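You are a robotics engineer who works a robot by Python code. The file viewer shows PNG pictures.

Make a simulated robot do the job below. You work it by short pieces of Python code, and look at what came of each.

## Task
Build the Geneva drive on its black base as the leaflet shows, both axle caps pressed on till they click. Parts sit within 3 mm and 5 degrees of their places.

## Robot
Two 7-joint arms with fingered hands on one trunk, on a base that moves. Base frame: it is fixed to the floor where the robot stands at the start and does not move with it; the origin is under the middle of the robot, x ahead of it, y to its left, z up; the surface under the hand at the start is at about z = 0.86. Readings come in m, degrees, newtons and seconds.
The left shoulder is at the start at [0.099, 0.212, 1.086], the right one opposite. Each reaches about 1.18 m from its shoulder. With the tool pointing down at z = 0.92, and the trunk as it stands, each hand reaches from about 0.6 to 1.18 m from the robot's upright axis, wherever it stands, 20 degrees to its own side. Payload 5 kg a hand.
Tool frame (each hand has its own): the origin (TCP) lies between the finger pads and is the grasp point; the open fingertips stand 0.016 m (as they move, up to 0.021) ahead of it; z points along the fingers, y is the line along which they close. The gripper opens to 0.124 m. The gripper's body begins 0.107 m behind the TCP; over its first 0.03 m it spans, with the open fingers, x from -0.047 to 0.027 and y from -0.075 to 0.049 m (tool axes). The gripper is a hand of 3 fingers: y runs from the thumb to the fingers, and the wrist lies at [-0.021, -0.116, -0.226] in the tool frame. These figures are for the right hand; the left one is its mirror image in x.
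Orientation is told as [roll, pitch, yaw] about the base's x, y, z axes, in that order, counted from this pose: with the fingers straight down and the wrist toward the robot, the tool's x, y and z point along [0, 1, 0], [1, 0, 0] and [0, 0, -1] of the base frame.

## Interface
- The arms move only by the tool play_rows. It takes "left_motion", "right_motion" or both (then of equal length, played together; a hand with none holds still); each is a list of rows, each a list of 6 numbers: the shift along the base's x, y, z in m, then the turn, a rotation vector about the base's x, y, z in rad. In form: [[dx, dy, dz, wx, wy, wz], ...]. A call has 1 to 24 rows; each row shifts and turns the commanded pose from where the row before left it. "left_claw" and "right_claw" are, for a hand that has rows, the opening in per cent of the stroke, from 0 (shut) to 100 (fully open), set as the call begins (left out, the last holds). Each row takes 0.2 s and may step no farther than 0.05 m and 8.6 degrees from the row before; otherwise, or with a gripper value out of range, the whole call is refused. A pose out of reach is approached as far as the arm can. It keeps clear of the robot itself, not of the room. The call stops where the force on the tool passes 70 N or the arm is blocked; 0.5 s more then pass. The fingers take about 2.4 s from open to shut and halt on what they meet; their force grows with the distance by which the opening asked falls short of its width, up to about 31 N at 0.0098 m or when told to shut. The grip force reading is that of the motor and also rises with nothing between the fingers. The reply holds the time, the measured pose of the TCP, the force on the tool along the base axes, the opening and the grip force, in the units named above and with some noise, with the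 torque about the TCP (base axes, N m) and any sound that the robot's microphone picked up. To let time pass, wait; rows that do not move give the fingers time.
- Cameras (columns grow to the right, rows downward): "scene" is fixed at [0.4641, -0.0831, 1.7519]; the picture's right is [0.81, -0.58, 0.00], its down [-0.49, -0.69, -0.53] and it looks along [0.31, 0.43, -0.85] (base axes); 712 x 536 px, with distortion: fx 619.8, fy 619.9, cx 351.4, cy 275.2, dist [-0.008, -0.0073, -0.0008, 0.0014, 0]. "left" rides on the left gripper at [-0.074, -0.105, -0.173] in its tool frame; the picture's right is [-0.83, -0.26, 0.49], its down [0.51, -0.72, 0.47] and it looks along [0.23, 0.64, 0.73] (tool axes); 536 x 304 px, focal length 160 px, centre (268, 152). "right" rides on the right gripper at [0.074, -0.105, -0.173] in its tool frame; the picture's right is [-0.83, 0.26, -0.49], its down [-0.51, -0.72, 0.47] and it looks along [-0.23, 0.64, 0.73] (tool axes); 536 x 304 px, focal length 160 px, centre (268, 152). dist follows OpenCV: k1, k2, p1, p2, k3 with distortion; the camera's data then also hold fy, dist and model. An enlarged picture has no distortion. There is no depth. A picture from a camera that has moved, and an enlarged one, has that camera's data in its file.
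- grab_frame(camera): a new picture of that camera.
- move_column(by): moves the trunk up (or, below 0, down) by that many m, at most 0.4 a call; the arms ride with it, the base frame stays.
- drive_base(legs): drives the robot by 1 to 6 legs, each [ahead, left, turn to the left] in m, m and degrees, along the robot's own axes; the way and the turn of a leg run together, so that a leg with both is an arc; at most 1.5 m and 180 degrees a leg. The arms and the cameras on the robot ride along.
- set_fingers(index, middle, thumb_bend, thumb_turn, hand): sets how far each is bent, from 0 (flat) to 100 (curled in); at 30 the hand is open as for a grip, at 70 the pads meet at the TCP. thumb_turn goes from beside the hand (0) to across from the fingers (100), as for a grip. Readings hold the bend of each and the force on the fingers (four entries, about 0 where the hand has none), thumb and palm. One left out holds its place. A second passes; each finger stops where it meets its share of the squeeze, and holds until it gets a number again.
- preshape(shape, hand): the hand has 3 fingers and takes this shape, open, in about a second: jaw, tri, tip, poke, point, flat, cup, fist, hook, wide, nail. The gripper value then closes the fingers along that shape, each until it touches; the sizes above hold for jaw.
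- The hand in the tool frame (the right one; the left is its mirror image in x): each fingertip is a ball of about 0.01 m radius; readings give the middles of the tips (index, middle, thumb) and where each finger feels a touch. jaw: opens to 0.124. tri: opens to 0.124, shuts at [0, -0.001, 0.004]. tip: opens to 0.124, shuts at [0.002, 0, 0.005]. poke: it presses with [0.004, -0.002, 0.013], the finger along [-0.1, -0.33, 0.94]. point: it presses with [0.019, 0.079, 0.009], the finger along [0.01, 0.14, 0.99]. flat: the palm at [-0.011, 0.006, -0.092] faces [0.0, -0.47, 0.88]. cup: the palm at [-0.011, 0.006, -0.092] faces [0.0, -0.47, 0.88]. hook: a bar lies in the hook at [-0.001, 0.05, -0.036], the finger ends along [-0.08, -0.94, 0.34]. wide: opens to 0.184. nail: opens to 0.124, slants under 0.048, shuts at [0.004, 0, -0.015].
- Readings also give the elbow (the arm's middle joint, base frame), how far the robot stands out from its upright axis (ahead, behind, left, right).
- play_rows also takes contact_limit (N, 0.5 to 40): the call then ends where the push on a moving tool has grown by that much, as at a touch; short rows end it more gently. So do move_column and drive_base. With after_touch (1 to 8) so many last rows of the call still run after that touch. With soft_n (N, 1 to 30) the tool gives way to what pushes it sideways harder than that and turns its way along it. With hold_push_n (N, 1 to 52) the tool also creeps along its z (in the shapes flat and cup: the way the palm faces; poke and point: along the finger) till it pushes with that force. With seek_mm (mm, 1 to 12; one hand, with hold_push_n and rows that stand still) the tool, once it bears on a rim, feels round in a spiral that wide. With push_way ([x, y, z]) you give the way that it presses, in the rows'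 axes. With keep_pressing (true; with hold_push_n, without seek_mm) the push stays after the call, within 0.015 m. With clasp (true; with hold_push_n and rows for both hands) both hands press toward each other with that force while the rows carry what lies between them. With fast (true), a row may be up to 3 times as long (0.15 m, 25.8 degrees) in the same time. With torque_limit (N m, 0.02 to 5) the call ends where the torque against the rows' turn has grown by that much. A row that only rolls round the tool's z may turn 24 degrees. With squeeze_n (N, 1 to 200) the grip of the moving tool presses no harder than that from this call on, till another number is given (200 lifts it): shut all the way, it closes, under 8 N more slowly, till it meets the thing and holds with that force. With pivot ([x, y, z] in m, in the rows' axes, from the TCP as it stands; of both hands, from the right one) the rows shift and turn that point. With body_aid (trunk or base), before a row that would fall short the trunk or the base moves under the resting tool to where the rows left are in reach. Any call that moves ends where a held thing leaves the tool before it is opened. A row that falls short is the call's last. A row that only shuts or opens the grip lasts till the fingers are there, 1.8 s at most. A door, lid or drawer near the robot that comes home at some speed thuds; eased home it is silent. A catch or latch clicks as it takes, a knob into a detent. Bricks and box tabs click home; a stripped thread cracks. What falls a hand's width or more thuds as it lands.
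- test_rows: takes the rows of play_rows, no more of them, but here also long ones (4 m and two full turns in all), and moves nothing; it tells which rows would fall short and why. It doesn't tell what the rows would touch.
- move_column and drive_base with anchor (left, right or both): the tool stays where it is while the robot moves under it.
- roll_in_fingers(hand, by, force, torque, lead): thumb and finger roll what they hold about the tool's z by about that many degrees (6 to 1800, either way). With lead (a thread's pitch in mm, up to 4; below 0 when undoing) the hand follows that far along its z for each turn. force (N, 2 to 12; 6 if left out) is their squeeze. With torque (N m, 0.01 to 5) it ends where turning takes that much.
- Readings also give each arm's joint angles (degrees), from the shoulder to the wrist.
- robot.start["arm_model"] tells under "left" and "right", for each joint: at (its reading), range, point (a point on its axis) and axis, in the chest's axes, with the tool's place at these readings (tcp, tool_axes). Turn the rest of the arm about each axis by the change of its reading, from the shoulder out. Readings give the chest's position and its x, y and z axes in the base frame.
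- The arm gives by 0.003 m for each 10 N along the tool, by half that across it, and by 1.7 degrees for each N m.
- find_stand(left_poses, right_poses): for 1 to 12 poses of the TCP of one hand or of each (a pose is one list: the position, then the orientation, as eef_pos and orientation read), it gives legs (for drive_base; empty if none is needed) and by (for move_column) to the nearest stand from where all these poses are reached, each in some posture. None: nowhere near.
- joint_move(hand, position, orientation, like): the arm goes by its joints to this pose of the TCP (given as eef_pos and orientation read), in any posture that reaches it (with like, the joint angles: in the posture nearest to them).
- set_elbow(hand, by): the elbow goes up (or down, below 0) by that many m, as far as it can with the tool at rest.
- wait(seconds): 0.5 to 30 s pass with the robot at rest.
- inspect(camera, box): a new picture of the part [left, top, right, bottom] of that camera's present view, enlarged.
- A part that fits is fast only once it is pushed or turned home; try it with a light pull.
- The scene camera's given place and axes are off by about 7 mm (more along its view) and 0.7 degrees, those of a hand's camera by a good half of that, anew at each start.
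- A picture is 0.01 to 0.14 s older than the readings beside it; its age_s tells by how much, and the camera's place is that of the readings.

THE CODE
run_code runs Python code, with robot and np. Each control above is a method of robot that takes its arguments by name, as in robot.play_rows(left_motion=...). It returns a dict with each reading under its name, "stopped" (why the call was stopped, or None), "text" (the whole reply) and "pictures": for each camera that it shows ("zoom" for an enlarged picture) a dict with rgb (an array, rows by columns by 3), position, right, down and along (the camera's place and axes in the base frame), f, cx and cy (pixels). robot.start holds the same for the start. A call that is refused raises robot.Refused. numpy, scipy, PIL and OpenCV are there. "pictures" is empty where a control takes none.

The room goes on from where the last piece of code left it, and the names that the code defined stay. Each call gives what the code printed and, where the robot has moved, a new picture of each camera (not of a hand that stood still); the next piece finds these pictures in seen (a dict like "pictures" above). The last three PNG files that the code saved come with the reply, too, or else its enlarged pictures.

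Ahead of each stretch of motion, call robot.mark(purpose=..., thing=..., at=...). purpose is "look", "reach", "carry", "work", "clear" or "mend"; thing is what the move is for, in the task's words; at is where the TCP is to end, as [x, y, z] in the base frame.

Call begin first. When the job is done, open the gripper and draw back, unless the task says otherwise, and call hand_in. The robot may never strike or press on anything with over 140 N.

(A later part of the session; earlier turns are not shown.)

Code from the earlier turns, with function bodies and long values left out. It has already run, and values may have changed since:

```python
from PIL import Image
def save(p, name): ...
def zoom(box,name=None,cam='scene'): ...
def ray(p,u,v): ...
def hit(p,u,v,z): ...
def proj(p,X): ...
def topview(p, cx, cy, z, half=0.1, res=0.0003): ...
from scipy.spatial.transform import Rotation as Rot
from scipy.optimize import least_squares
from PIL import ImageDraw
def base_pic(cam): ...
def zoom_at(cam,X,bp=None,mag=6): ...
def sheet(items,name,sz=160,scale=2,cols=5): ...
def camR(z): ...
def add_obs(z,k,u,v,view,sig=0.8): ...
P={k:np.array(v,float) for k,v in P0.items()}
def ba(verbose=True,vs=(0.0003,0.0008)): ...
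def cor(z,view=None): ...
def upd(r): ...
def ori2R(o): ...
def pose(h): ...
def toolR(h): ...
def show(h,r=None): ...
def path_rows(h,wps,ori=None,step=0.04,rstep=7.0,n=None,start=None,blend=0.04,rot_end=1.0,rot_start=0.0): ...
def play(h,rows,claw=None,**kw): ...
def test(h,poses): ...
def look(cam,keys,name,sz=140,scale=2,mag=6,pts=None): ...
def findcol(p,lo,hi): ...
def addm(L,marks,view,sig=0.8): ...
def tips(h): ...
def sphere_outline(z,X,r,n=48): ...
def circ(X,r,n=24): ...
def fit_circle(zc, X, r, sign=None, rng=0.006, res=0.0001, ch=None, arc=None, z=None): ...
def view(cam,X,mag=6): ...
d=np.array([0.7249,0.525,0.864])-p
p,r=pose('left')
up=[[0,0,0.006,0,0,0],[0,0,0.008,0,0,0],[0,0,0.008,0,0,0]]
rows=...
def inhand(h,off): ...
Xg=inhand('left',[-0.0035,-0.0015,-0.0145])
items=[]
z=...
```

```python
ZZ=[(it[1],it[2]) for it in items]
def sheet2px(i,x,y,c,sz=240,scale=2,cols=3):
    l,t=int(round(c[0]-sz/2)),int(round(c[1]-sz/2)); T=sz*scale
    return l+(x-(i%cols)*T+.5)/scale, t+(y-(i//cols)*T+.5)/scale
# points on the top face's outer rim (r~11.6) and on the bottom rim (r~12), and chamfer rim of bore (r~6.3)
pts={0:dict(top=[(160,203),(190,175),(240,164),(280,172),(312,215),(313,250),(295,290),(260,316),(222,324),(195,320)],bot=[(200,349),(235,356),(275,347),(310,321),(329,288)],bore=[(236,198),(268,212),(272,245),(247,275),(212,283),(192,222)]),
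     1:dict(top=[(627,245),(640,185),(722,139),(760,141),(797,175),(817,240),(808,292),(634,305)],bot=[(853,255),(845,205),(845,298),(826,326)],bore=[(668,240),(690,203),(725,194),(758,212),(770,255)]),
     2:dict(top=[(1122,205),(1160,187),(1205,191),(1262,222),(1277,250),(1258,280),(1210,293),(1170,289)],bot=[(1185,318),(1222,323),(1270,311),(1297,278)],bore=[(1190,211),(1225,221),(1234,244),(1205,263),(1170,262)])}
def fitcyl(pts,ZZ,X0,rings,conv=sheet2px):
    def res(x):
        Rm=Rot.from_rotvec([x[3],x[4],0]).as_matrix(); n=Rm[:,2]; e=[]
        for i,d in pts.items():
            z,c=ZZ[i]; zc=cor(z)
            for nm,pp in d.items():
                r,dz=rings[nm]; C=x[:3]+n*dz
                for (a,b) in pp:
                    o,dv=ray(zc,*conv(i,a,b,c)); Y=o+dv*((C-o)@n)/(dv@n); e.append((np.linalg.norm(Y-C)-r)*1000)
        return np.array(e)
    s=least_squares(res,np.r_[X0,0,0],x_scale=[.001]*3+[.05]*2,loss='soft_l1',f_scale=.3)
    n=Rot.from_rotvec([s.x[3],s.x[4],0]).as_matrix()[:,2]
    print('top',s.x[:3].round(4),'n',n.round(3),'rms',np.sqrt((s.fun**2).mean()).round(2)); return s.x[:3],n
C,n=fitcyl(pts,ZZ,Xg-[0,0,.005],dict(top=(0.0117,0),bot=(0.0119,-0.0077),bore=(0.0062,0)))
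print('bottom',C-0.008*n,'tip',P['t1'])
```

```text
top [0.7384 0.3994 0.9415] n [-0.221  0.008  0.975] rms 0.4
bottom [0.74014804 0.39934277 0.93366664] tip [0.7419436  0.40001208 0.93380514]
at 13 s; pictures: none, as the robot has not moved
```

```python
p,r=pose('left'); Cc=C-0.004*n
d=np.array([P['t1'][0]-Cc[0],P['t1'][1]-Cc[1],-0.003]); w=np.radians(12)
fr=[.2,.3,.3,.2]
rows=[[d[0]*f,d[1]*f,d[2]*g,0,w*f,0] for f,g in zip(fr,[0,0.2,0.4,0.4])]
play('left',rows,pivot=list(Cc-p)); show('left')
def tri(X,name='a.png',marks=(),cams=('scene','left','right'),sz=240,scale=2,mag=6):
    global ZZ
    items=[]
    for cam in cams:
        z=view(cam,X,mag); zc=cor(z); c=proj(zc,X)-.5
        items.append((cam,z,c,[m for M in marks for m in np.atleast_2d(proj(zc,M)-.5)]))
    sheet(items,name,sz=sz,scale=scale,cols=3); ZZ=[(it[1],it[2]) for it in items]
tri(P['t1'],marks=[P['t1'],circ(P['t1']+[0,0,0.0045],0.0117)])
```

```text
t 14.3 stop: None | pos [0.7424, 0.4041, 0.9321] ori [-0.1, 12.3, -0.1] F [-0.2, 0.0, -0.1] T [0.02, 0.02, 0.0] w 0.015 gf 4.5
   tips [[-0.0053, 0.0165, -0.0141], [0.0128, -0.0026, -0.0694], [-0.0023, -0.0217, -0.0157]] ff [4.0, 0.0, 0.1, 0.0, 4.3, 0.0] q [1.2, 124.6, 26.5, 104.0, 100.4, -50.2, 35.4]
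   > left_touch: [[-0.003, 0.0094, -0.0072], -, [-0.003, -0.0138, -0.0064]]
   > left joints allow a turn about the tool's z of: [160.0, -140.0]
at 14 s; pictures: scene, left, a.png
```

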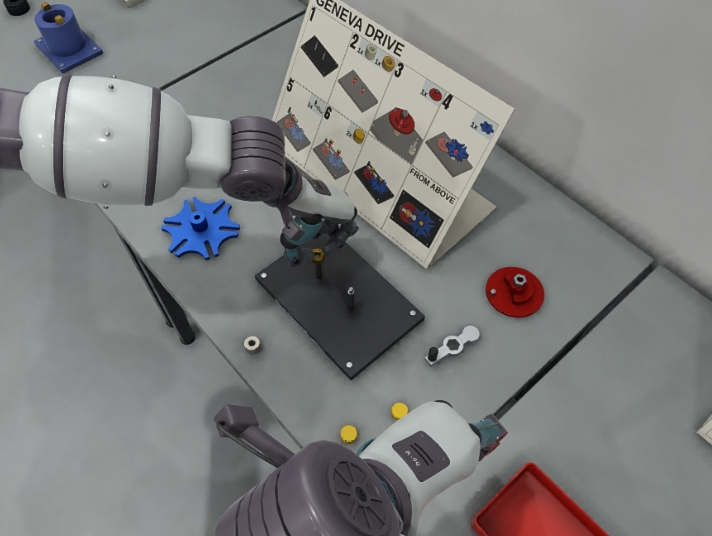

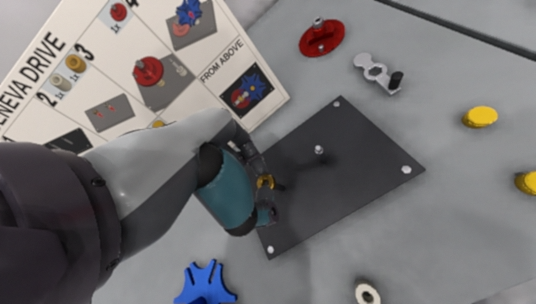

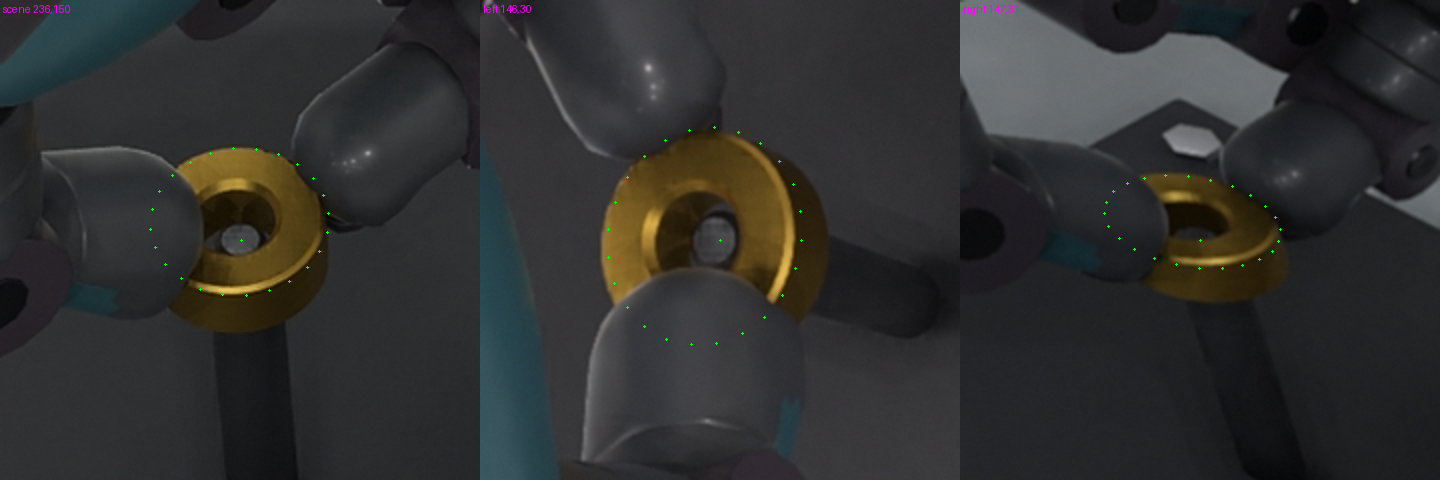

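```python
play('left',[[0,0,-0.004,0,0,0]]*3+[[0,0,-0.005,0,0,0]]*9,contact_limit=3); show('left')
tri(pose('left')[0]+[0,-0.004,0],mag=4)
```

```text
t 17.1 stop: None | pos [0.7453, 0.4059, 0.8742] ori [-0.1, 12.3, 0.0] F [0.4, -0.9, -0.2] T [0.01, 0.0, 0.0] w 0.0146 gf 5.4
   tips [[-0.0053, 0.0165, -0.0141], [0.0128, -0.0026, -0.0694], [-0.0023, -0.0217, -0.0157]] ff [4.3, 0.0, 0.0, 0.0, 4.8, 0.0] q [-3.2, 124.8, 25.0, 104.8, 95.9, -45.2, 38.7]
   > left_touch: [[-0.0037, 0.0088, -0.0074], -, [-0.0042, -0.0144, -0.0055]]
   > left joints allow a turn about the tool's z of: [180.0, -150.0]
at 17 s; pictures: scene, left, a.png
```

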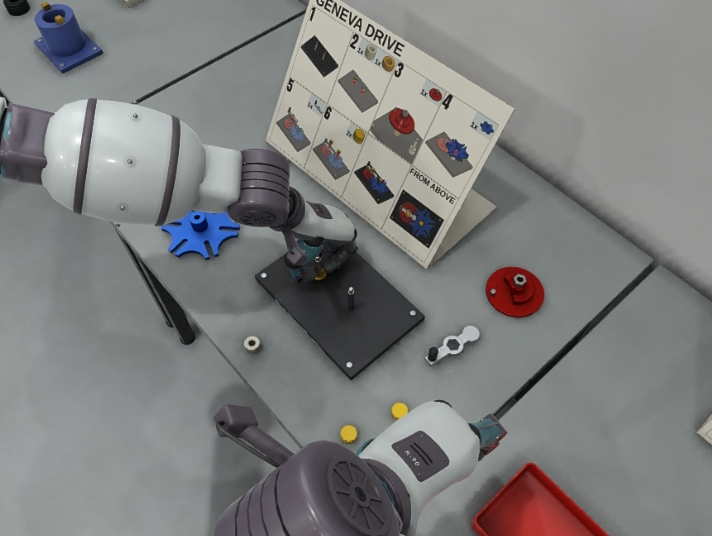

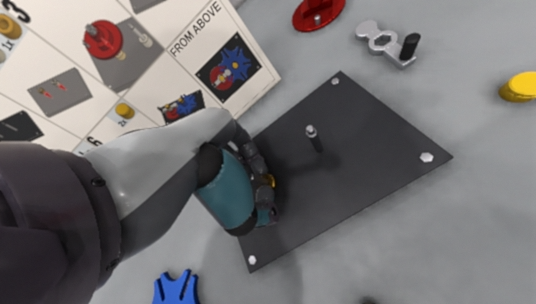

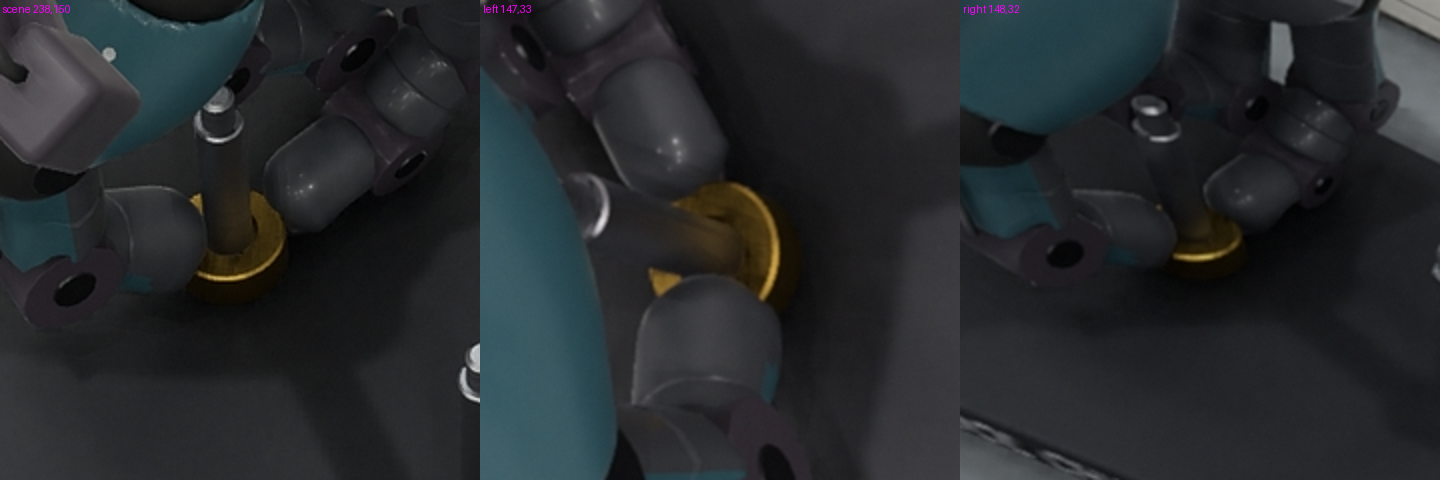

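```python
robot.mark(purpose='clear',thing='gold spacer',at=[0.72,0.395,0.975])
play('left',[[0]*6],claw=30); show('left')
p,r=pose('left')
play('left',path_rows('left',[[p[0],p[1],0.965],[0.70,0.39,0.975]],ori=[0,0,0],step=0.035,rot_start=0.4,blend=0.02)); show('left')
robot.mark(purpose='reach',thing='white spacer',at=[0.5874,0.3596,0.88])
upd(robot.preshape(shape='tri',hand='left')); show('left')
play('left',path_rows('left',[[0.5874,0.3585,0.965],[0.5874,0.3585,0.905]],ori=[0,0,0],step=0.035,blend=0.04),claw=38); show('left')
Ls=look('scene',['b1','b2','b3','b4','t1','t2','white','hub','cap1','cap2'],'scene.png')
Ll=look('left',['b1','b2','b3','b4','t1','t2','white','hub','cap1','cap2'],'left.png',sz=280,scale=1)
```

```text
t 18.8 stop: None | pos [0.7432, 0.4058, 0.8758] ori [-0.1, 11.8, 0.0] F [-0.5, -0.5, 4.4] T [-0.03, -0.15, 0.02] w 0.0425 gf 0.1
   tips [[-0.003, 0.0316, -0.0154], [0.013, -0.0041, -0.0566], [-0.0022, -0.0299, -0.0157]] ff [4.2, 0.0, 0.0, 0.0, 0.1, 0.0] q [-3.0, 124.7, 25.0, 104.9, 95.7, -45.0, 38.8]
   > left_mean force: [-0.19, 0.03, 1.44]
   > left_touch: [[-0.0067, 0.0369, -0.0069], -, -]
   > right_mean force: [-0.08, 0.08, -0.13]
   > left joints allow a turn about the tool's z of: [180.0, -150.0]
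t 20.5 stop: None | pos [0.6982, 0.3899, 0.9716] ori [-0.2, 0.3, 0.1] F [-0.1, 0.3, 0.8] T [0.0, 0.03, -0.02] w 0.0382 gf 0.0
   tips [[-0.0038, 0.0286, -0.0144], [0.013, -0.0041, -0.0566], [-0.0022, -0.0299, -0.0157]] ff [0.0, 0.0, 0.0, 0.0, 0.1, 0.0] q [14.9, 116.5, 21.3, 117.9, 84.0, -48.9, 48.4]
   > left joints allow a turn about the tool's z of: [200.0, -140.0]
t 21.4 stop: None | pos [0.6982, 0.39, 0.9715] ori [-0.2, 0.6, 0.2] F [0.2, 0.6, -0.7] T [0.0, 0.01, 0.03] w 0.1171 gf 0.0
   tips [[-0.0122, 0.0714, 0.0037], [0.013, 0.0629, 0.0062], [-0.0014, -0.0714, 0.002]] ff [0.0, 0.0, 0.0, 0.0, 0.0, 0.1] q [14.8, 116.6, 21.4, 117.8, 84.2, -49.0, 48.2]
t 23.4 stop: None | pos [0.5871, 0.3564, 0.905] ori [-0.1, -0.3, -0.1] F [-0.4, 0.2, 0.2] T [0.02, -0.02, -0.01] w 0.0483 gf 0.1
   tips [[-0.0119, 0.0352, 0.0046], [0.0123, 0.0332, 0.0053], [-0.0002, -0.0354, 0.0045]] ff [0.1, 0.1, 0.0, 0.0, 0.1, 0.0] q [27.9, 102.4, 9.2, 136.3, 67.8, -58.4, 58.6]
   > left joints allow a turn about the tool's z of: [220.0, -130.0]
at 23 s; pictures: scene, left, scene.png, left.png
```

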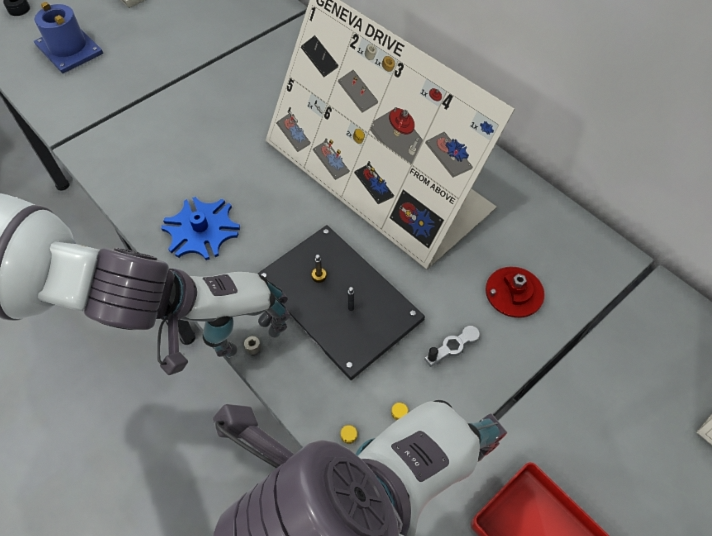

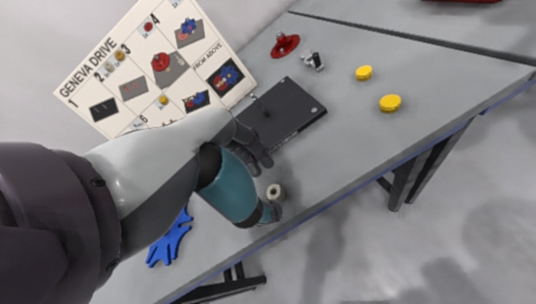

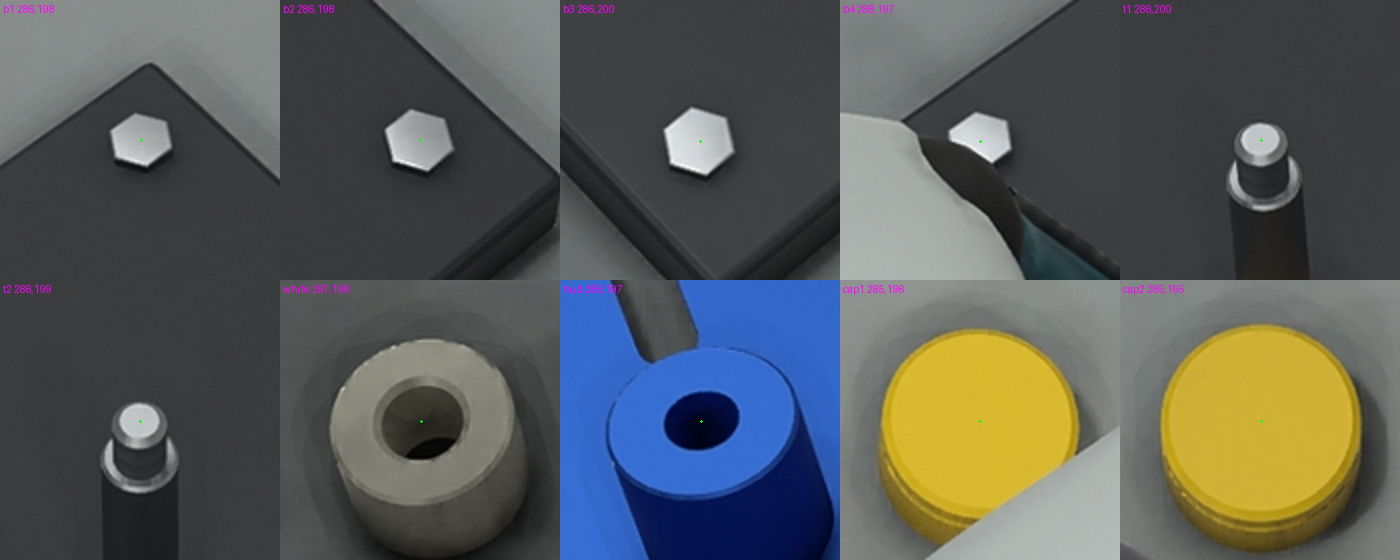

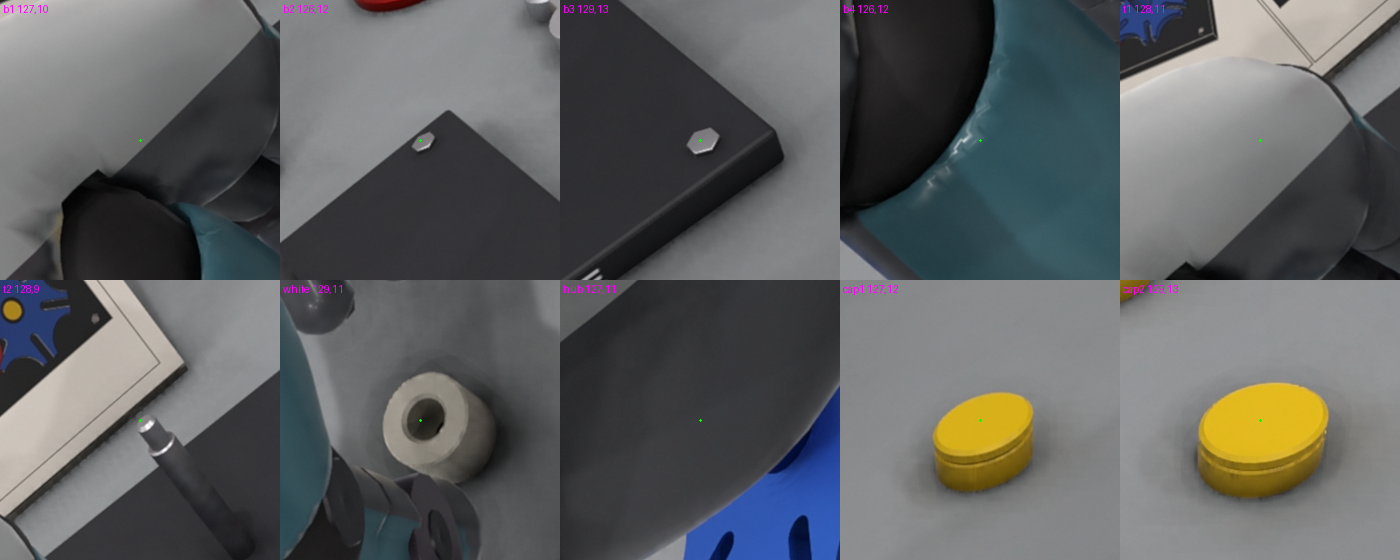

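```python
play('left',path_rows('left',[[0.5866,0.3596,0.8775]],ori=[0,0,0],step=0.012)); show('left')
play('left',[[0]*6],claw=0,squeeze_n=10); show('left')
tri(P['white'],marks=[circ(P['white'],0.0117)],mag=5)
```

```text
t 24.7 stop: None | pos [0.5876, 0.3604, 0.8783] ori [0.1, 0.3, -0.2] F [0.5, -1.2, 0.5] T [0.0, -0.03, 0.05] w 0.0472 gf 0.1
   tips [[-0.0129, 0.0335, 0.0054], [0.0123, 0.0332, 0.0053], [-0.0002, -0.0354, 0.0045]] ff [0.1, 0.1, 0.0, 0.1, 0.1, 0.0] q [25.0, 101.9, 8.3, 136.0, 64.3, -57.1, 59.5]
   > left joints allow a turn about the tool's z of: [220.0, -120.0]
t 26.4 stop: None | pos [0.5875, 0.3607, 0.8787] ori [0.1, 0.2, -0.1] F [-0.1, -0.6, 0.0] T [0.01, -0.02, 0.01] w 0.0131 gf 5.9
   tips [[-0.0114, 0.0167, 0.0054], [0.0118, 0.0137, 0.0045], [0.0006, -0.0205, 0.0042]] ff [2.1, 1.3, 0.1, 0.1, 3.2, 0.0] q [25.0, 101.9, 8.3, 136.0, 64.4, -57.1, 59.5]
   > left_mean force: [0.16, 0.01, 0.06]
   > left_touch: [[-0.0068, 0.0099, 0.0045], [0.0056, 0.0088, 0.0053], [-0.0008, -0.0119, 0.0041]]
   > right_mean force: [0.03, 0.03, 0.07]
   > left joints allow a turn about the tool's z of: [220.0, -120.0]
at 26 s; pictures: scene, left, a.png
```

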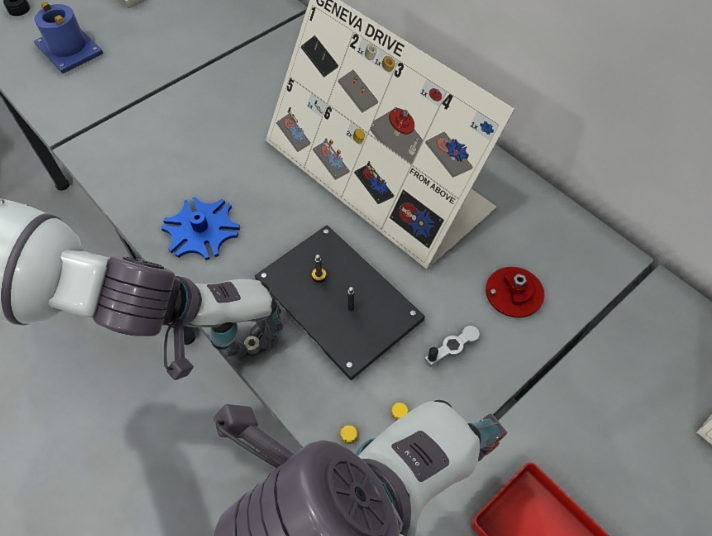

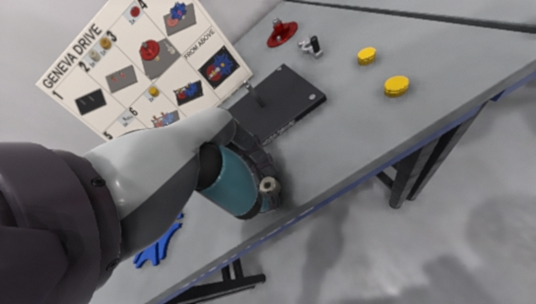

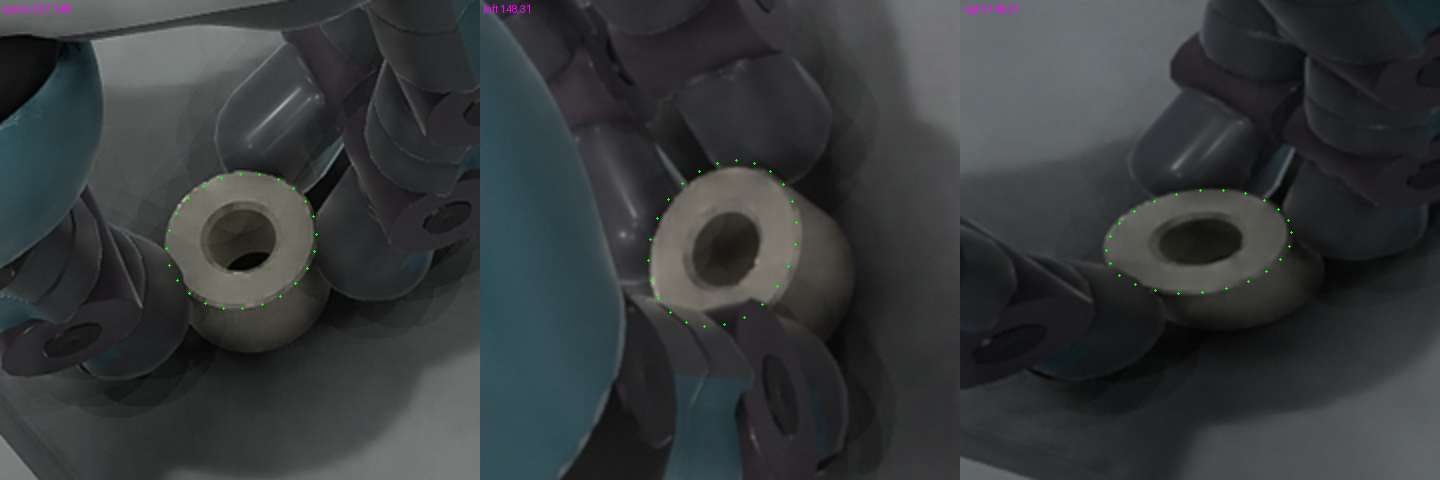

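```python
robot.mark(purpose='carry',thing='white spacer',at=[0.750,0.3216,0.89])
p,r=pose('left'); offw=P['white']-p
tgt=np.r_[P['t2'][:2]-offw[:2],0.958]
up=[[0,0,0.004,0,0,0],[0,0,0.008,0,0,0]]
rows=path_rows('left',[[p[0],p[1],0.975],[tgt[0],tgt[1],0.975],tgt],ori=[0,0,0],start=(p+[0,0,.012],r),step=0.03,blend=0.06)
play('left',up+rows.tolist()+[[0]*6]); show('left')
Xw=pose('left')[0]+offw
tri(Xw-[0,0,0.012],marks=[P['t2'],circ(np.r_[P['t2'][:2],Xw[2]],0.0117)]); print(Xw,P['t2'])
```

```text
t 29.4 stop: None | pos [0.7514, 0.3223, 0.9586] ori [-0.1, -0.1, -0.1] F [0.7, -0.4, 0.1] T [-0.06, 0.01, 0.01] w 0.0124 gf 9.7
   tips [[-0.0114, 0.0167, 0.0054], [0.013, 0.0128, 0.0046], [-0.0002, -0.0181, 0.0039]] ff [6.9, 3.2, 0.0, 0.1, 9.2, 0.1] q [3.9, 128.1, 27.5, 114.0, 82.9, -43.1, 57.9]
   > left_touch: [[-0.0084, 0.0111, 0.0046], [0.0067, 0.0084, 0.0037], [-0.0006, -0.0093, 0.0046]]
   > left joints allow a turn about the tool's z of: [200.0, -130.0]
[0.75115429 0.32113941 0.95600546] [0.74980246 0.32055066 0.93384072]
at 29 s; pictures: scene, left, a.png
```

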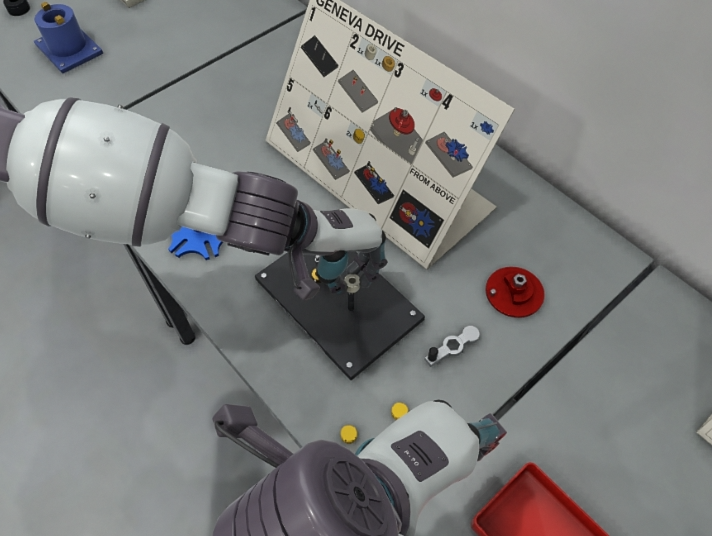

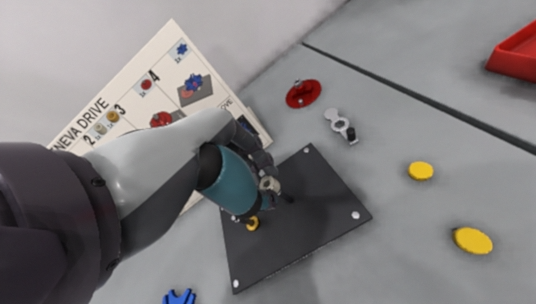

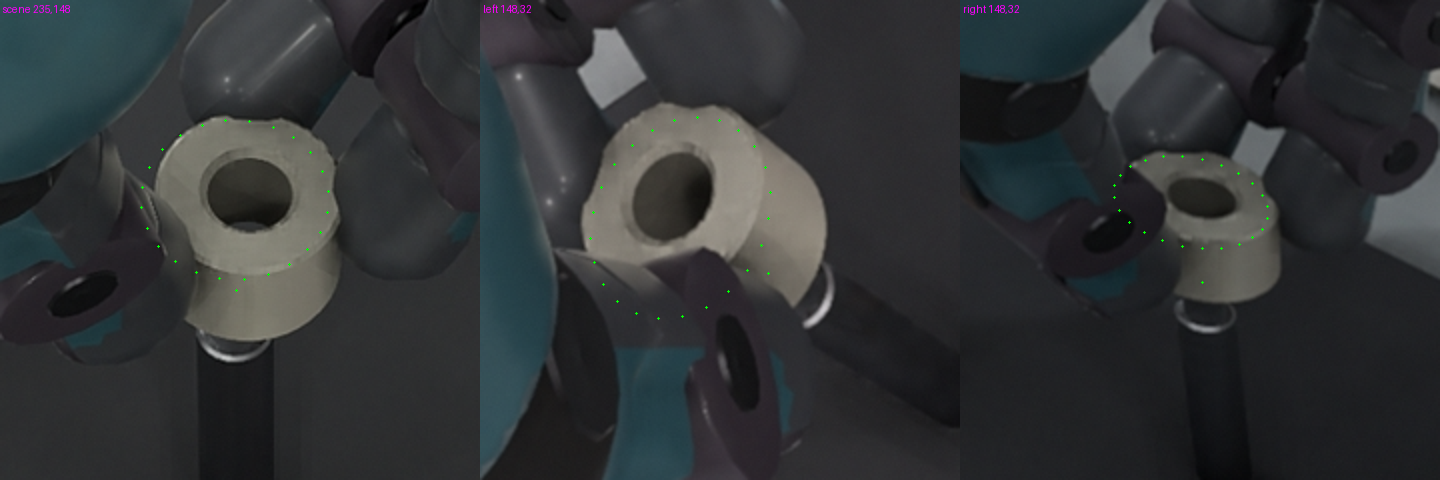

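```python
pts={0:dict(top=[(156,190),(166,153),(195,125),(275,118),(312,136),(336,200),(327,240),(298,266),(250,276),(205,264)],bot=[(200,328),(245,341),(290,333),(322,310),(339,275)],bore=[(200,190),(215,157),(248,146),(285,160),(298,195),(285,225),(248,236),(215,222)]),
     1:dict(top=[(583,225),(588,185),(625,125),(665,102),(722,106),(755,135),(764,175),(756,220),(735,258)],bot=[(826,225),(818,188),(818,265),(797,302)],bore=[(625,205),(642,160),(680,140),(712,158),(715,200),(695,237),(660,248),(633,235)]),
     2:dict(top=[(1140,158),(1170,151),(1222,159),(1255,178),(1273,212),(1255,235),(1215,242),(1175,232)],bot=[(1185,297),(1225,303),(1260,296),(1281,274)],bore=[(1162,192),(1190,173),(1225,182),(1240,203),(1215,221),(1180,212)])}
C,n=fitcyl(pts,ZZ,Xw,dict(top=(0.0119,-0.0003),bot=(0.0119,-0.0157),bore=(0.0062,0)))
print('bottom',C-0.016*n,'tip',P['t2'])
C2,n2=fitcyl({k:pts[k] for k in (0,2)},ZZ,Xw,dict(top=(0.0119,-0.0003),bot=(0.0119,-0.0157),bore=(0.0062,0)))
print('bottom',C2-0.016*n2)
```

```text
top [0.752  0.3203 0.9565] n [0.036 0.002 0.999] rms 0.45
bottom [0.75138277 0.32030975 0.94047603] tip [0.74980246 0.32055066 0.93384072]
top [0.7515 0.3199 0.9569] n [0.049 0.006 0.999] rms 0.41
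bottom [0.75073824 0.31976023 0.94091522]
at 29 s; pictures: none, as the robot has not moved
```

```python
rows=[[-0.0013,0.0004,-0.003,0,0,0]]+[[0,0,-0.005,0,0,0]]*14
play('left',rows,contact_limit=4); show('left')
tri(pose('left')[0]+[0,0,0],mag=4,marks=[circ(np.r_[P['t2'][:2],0.888],0.0117)])
```

```text
t 33.1 stop: stopped in row 15 (left hand): the force on the tool changed by as much as was asked; the commanded pose now lies on the row's line, as far along as the tool got | pos [0.7509, 0.3206, 0.8919] ori [-0.1, -0.2, -0.1] F [-0.5, 0.7, 2.0] T [-0.04, 0.0, -0.06] w 0.0114 gf 9.8
   tips [[-0.0133, 0.0162, 0.0039], [0.0124, 0.0133, 0.0051], [0.0009, -0.0193, 0.0043]] ff [7.8, 4.1, 0.0, 0.1, 9.6, 0.1] q [-1.8, 127.7, 26.2, 115.5, 72.7, -39.7, 65.9]
   > left_touch: [[-0.0079, 0.0106, 0.0045], [0.0062, 0.0092, 0.0048], [-0.0007, -0.0108, 0.0041]]
   > left joints allow a turn about the tool's z of: [210.0, -130.0]
   > stopped in row 15 (left hand): the force on the tool changed by as much as was asked; the commanded pose now lies on the row's line, as far along as the tool got
at 33 s; pictures: scene, left, a.png
```

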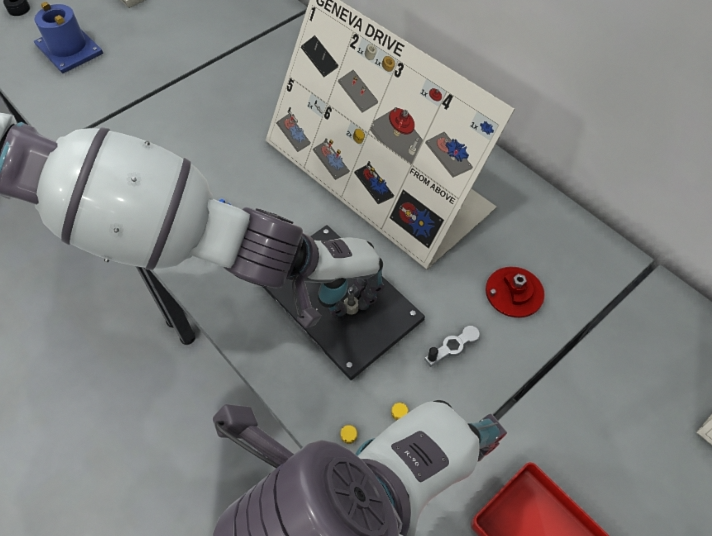

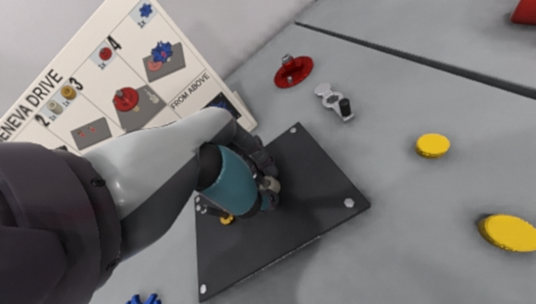

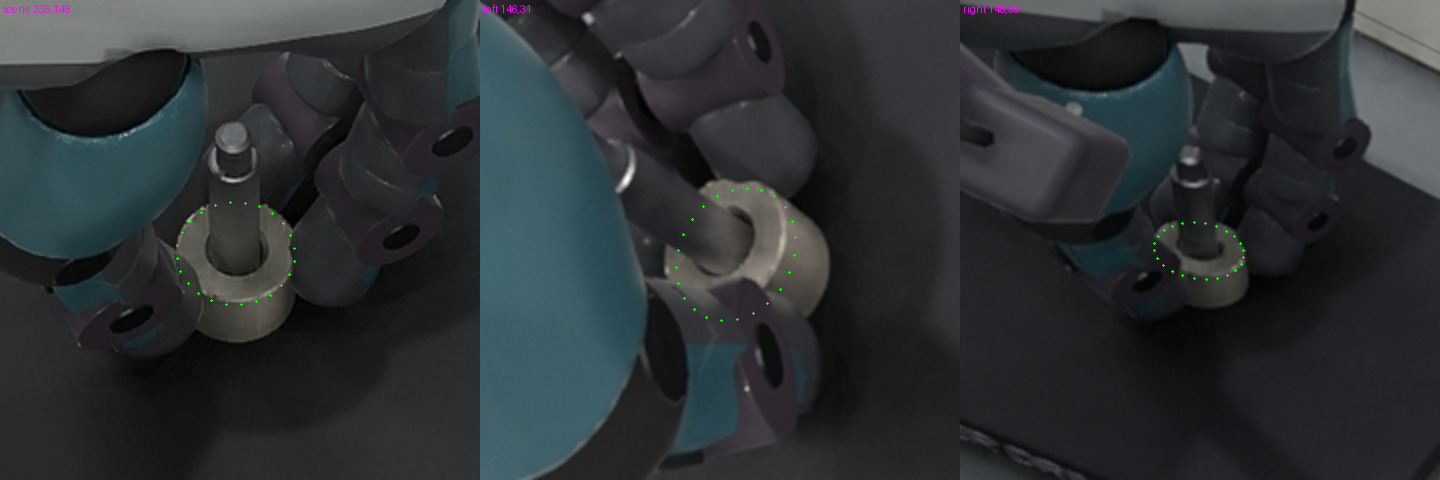

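```python
H=P['hex']; items=[]
for cam in ['scene','left','right']:
    z=view(cam,H-[0,0,0.025]); zc=cor(z)
    im=Image.fromarray(z['rgb']).resize((z['rgb'].shape[1]*2,z['rgb'].shape[0]*2),Image.BICUBIC); d=ImageDraw.Draw(im)
    for r,zz in [(0.048,0.866),(0.048,0.860),(0.027,0.876),(0.014,0.890),(0.014,0.876),(0.0053,0.900)]:
        for u,v in proj(zc,circ(np.r_[H[:2],zz],r,36))*2: d.ellipse([u-1,v-1,u+1,v+1],fill=(0,255,0))
    im.save(cam+'.png')
```

```text
at 33 s; pictures: scene.png, left.png, right.png
```

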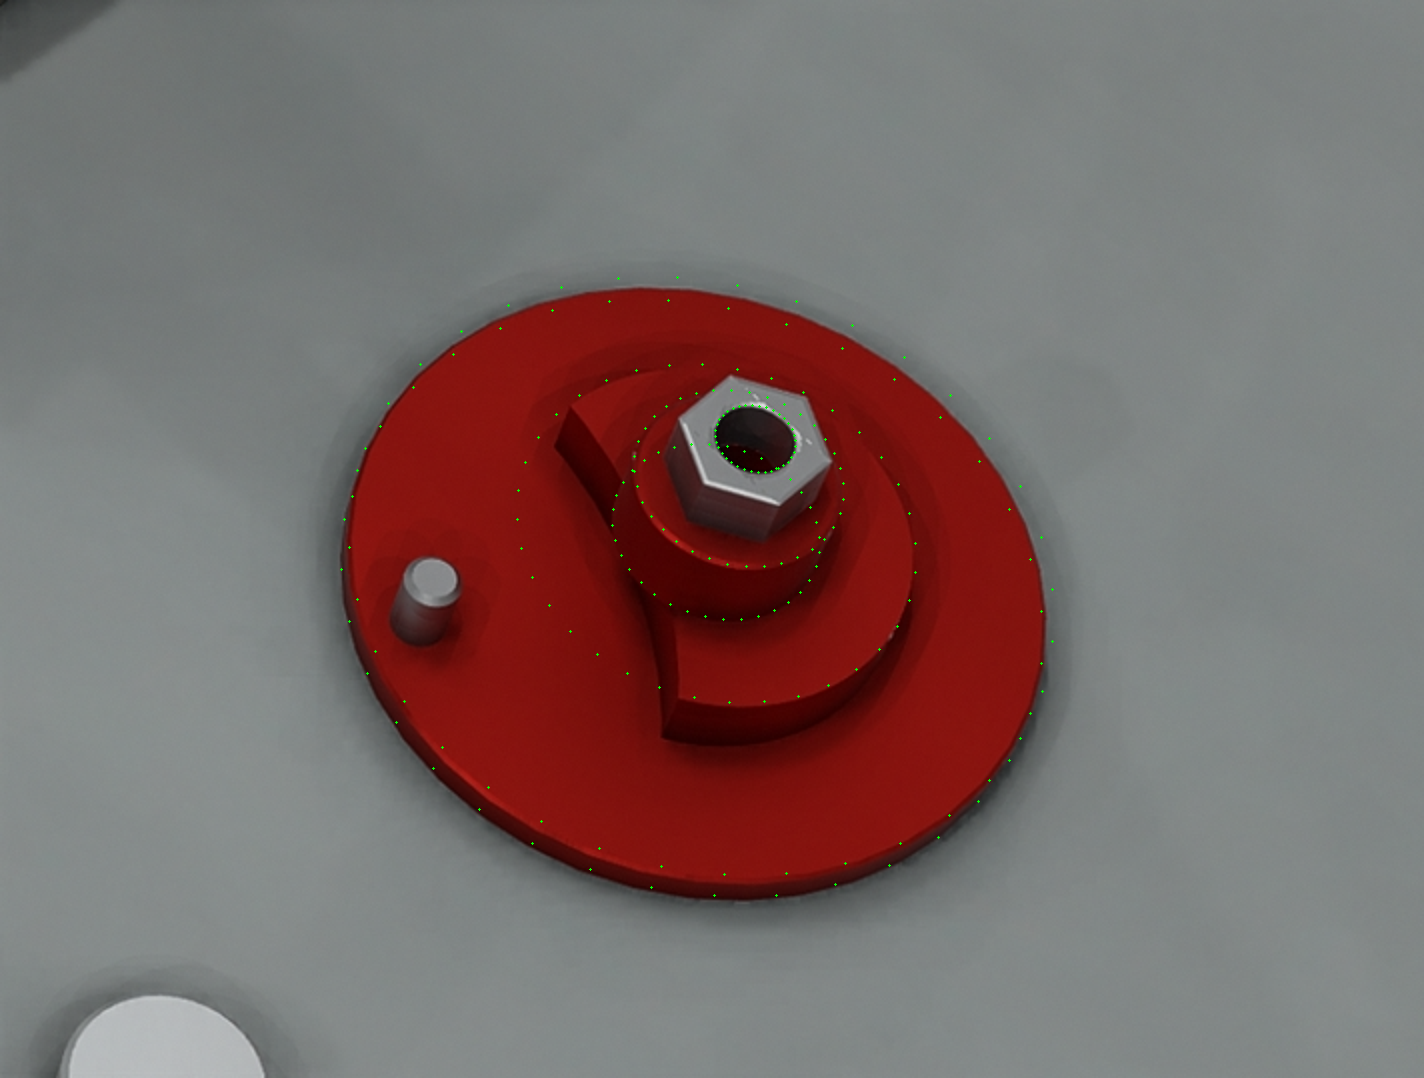

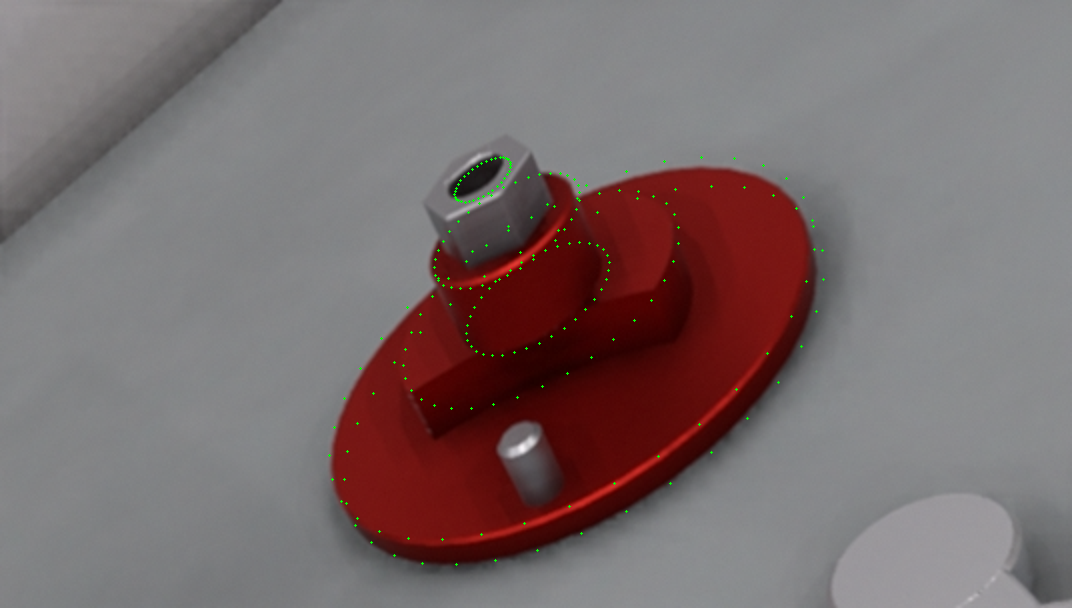

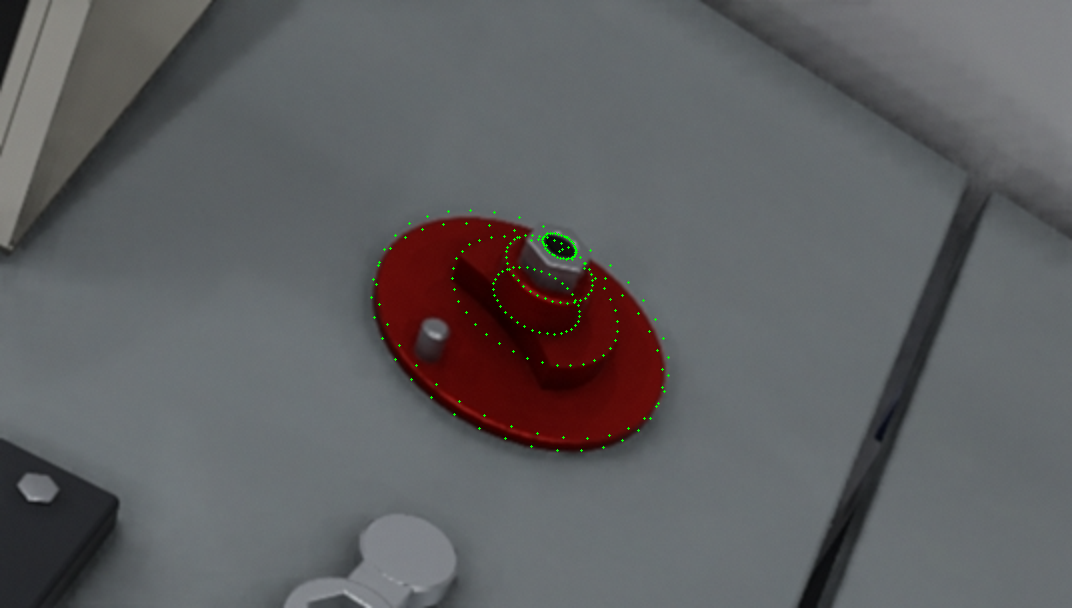

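```python
def triang(rs):
    A=np.zeros((3,3)); b=np.zeros(3)
    for o,d in rs: M=np.eye(3)-np.outer(d,d); A+=M; b+=M@o
    return np.linalg.solve(A,b)
s0=cor(robot.start['pictures']['scene']|{'cam':'scene'}); l0=cor(robot.start['pictures']['left']|{'cam':'left'})
print('top right',triang([ray(s0,515,108),ray(l0,249,45)]),'bottom right',triang([ray(s0,428,268),ray(l0,298,115)]),hit(s0,266,141,0.862))
test('right',[([.85,.12,1.05],35),([.991,.192,.93],55),([.991,.192,.891],55),([.991,.192,.95],55),([.83,.2,.98],30)])
ang=lambda a,b: np.degrees(np.arctan2(P[a][1]-P[b][1],P[a][0]-P[b][0]))
print(ang('pin','hex'),ang('t1','t2'),ang('b1','b2'),ang('b4','b3'))
```

```text
top right [1.04975322 0.33417075 1.12251597] bottom right [0.90512987 0.31299464 0.85842069] [0.83645108 0.72591415 0.862     ]
right every row is in reach
right fingertips at the last pose, as now bent (base frame): [[0.888, 0.244, 0.976], [0.901, 0.223, 0.975], [0.768, 0.165, 0.978]]
154.68398370859842 95.64827060180058 95.61316451117295 95.67603309773236
at 33 s; pictures: scene
```

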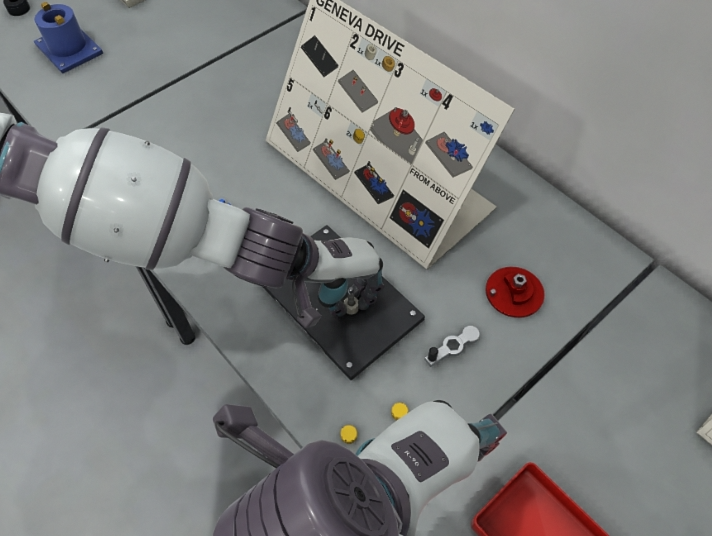

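```python
def both(lw,lo,rw,ro,lk={},rk={},**kw):
    n=max(len(path_rows('left',lw,lo,**lk)),len(path_rows('right',rw,ro,**rk)))
    a=path_rows('left',lw,lo,n=n,**lk); b=path_rows('right',rw,ro,n=n,**rk)
    return upd(robot.play_rows(left_motion=a.tolist()+[[0]*6],right_motion=b.tolist()+[[0]*6],**kw))
robot.mark(purpose='clear',thing='white spacer',at=[0.751,0.321,0.975])
play('left',[[0]*6],claw=42)
robot.mark(purpose='reach',thing='red driver',at=[0.991,0.192,0.891])
upd(robot.preshape(shape='tri',hand='right'))
p,_=pose('left')
both([[p[0],p[1],0.985],[0.6316,0.611,0.985],[0.6316,0.611,0.94]],[0,0,14],
     [[0.985,0.185,1.02],[0.9911,0.1922,0.925]],[0,0,59],lk=dict(blend=0.035,rot_start=0.2,step=0.035),rk=dict(blend=0.08,rot_end=0.85),right_claw=42)
show('left'); show('right')
Lr=look('right',['b1','b2','b3','t1','t2','hex','pin','ring','cap1','cap2'],'right.png',sz=280,scale=1)
Ll=look('left',['b1','b2','b3','b4','t1','t2','hub'],'left.png',sz=280,scale=1)
```

```text
t 39.5 stop: None | pos [0.6287, 0.6127, 0.9391] ori [0.0, -0.1, 14.0] F [0.0, -0.5, -0.6] T [-0.04, 0.0, -0.03] w 0.0491 gf 0.0
   tips [[-0.011, 0.0362, 0.005], [0.0123, 0.035, 0.0051], [0.0006, -0.0366, 0.004]] ff [0.1, 0.0, 0.0, 0.0, 0.1, 0.1] q [35.1, 71.8, 26.7, 112.2, 63.9, -86.5, 25.2]
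   > left joints allow a turn about the tool's z of: [120.0, -60.0]
   > right joints allow a turn about the tool's z of: [100.0, -10.0]
t 39.5 stop: None | pos [0.9935, 0.1959, 0.9273] ori [-0.2, -0.1, 59.0] F [0.4, -0.3, -0.5] T [-0.02, 0.01, 0.0] w 0.0528 gf 0.1
   tips [[0.0119, 0.0355, 0.0048], [-0.0134, 0.0363, 0.0048], [0.0, -0.0371, 0.0032]] ff [0.0, 0.1, 0.1, 0.0, 0.0, 0.0] q [128.0, -4.2, -79.7, 31.8, 97.6, -62.9, -26.1]
   > left joints allow a turn about the tool's z of: [120.0, -60.0]
   > right joints allow a turn about the tool's z of: [100.0, -10.0]
at 39 s; pictures: scene, right, left, right.png, left.png
```

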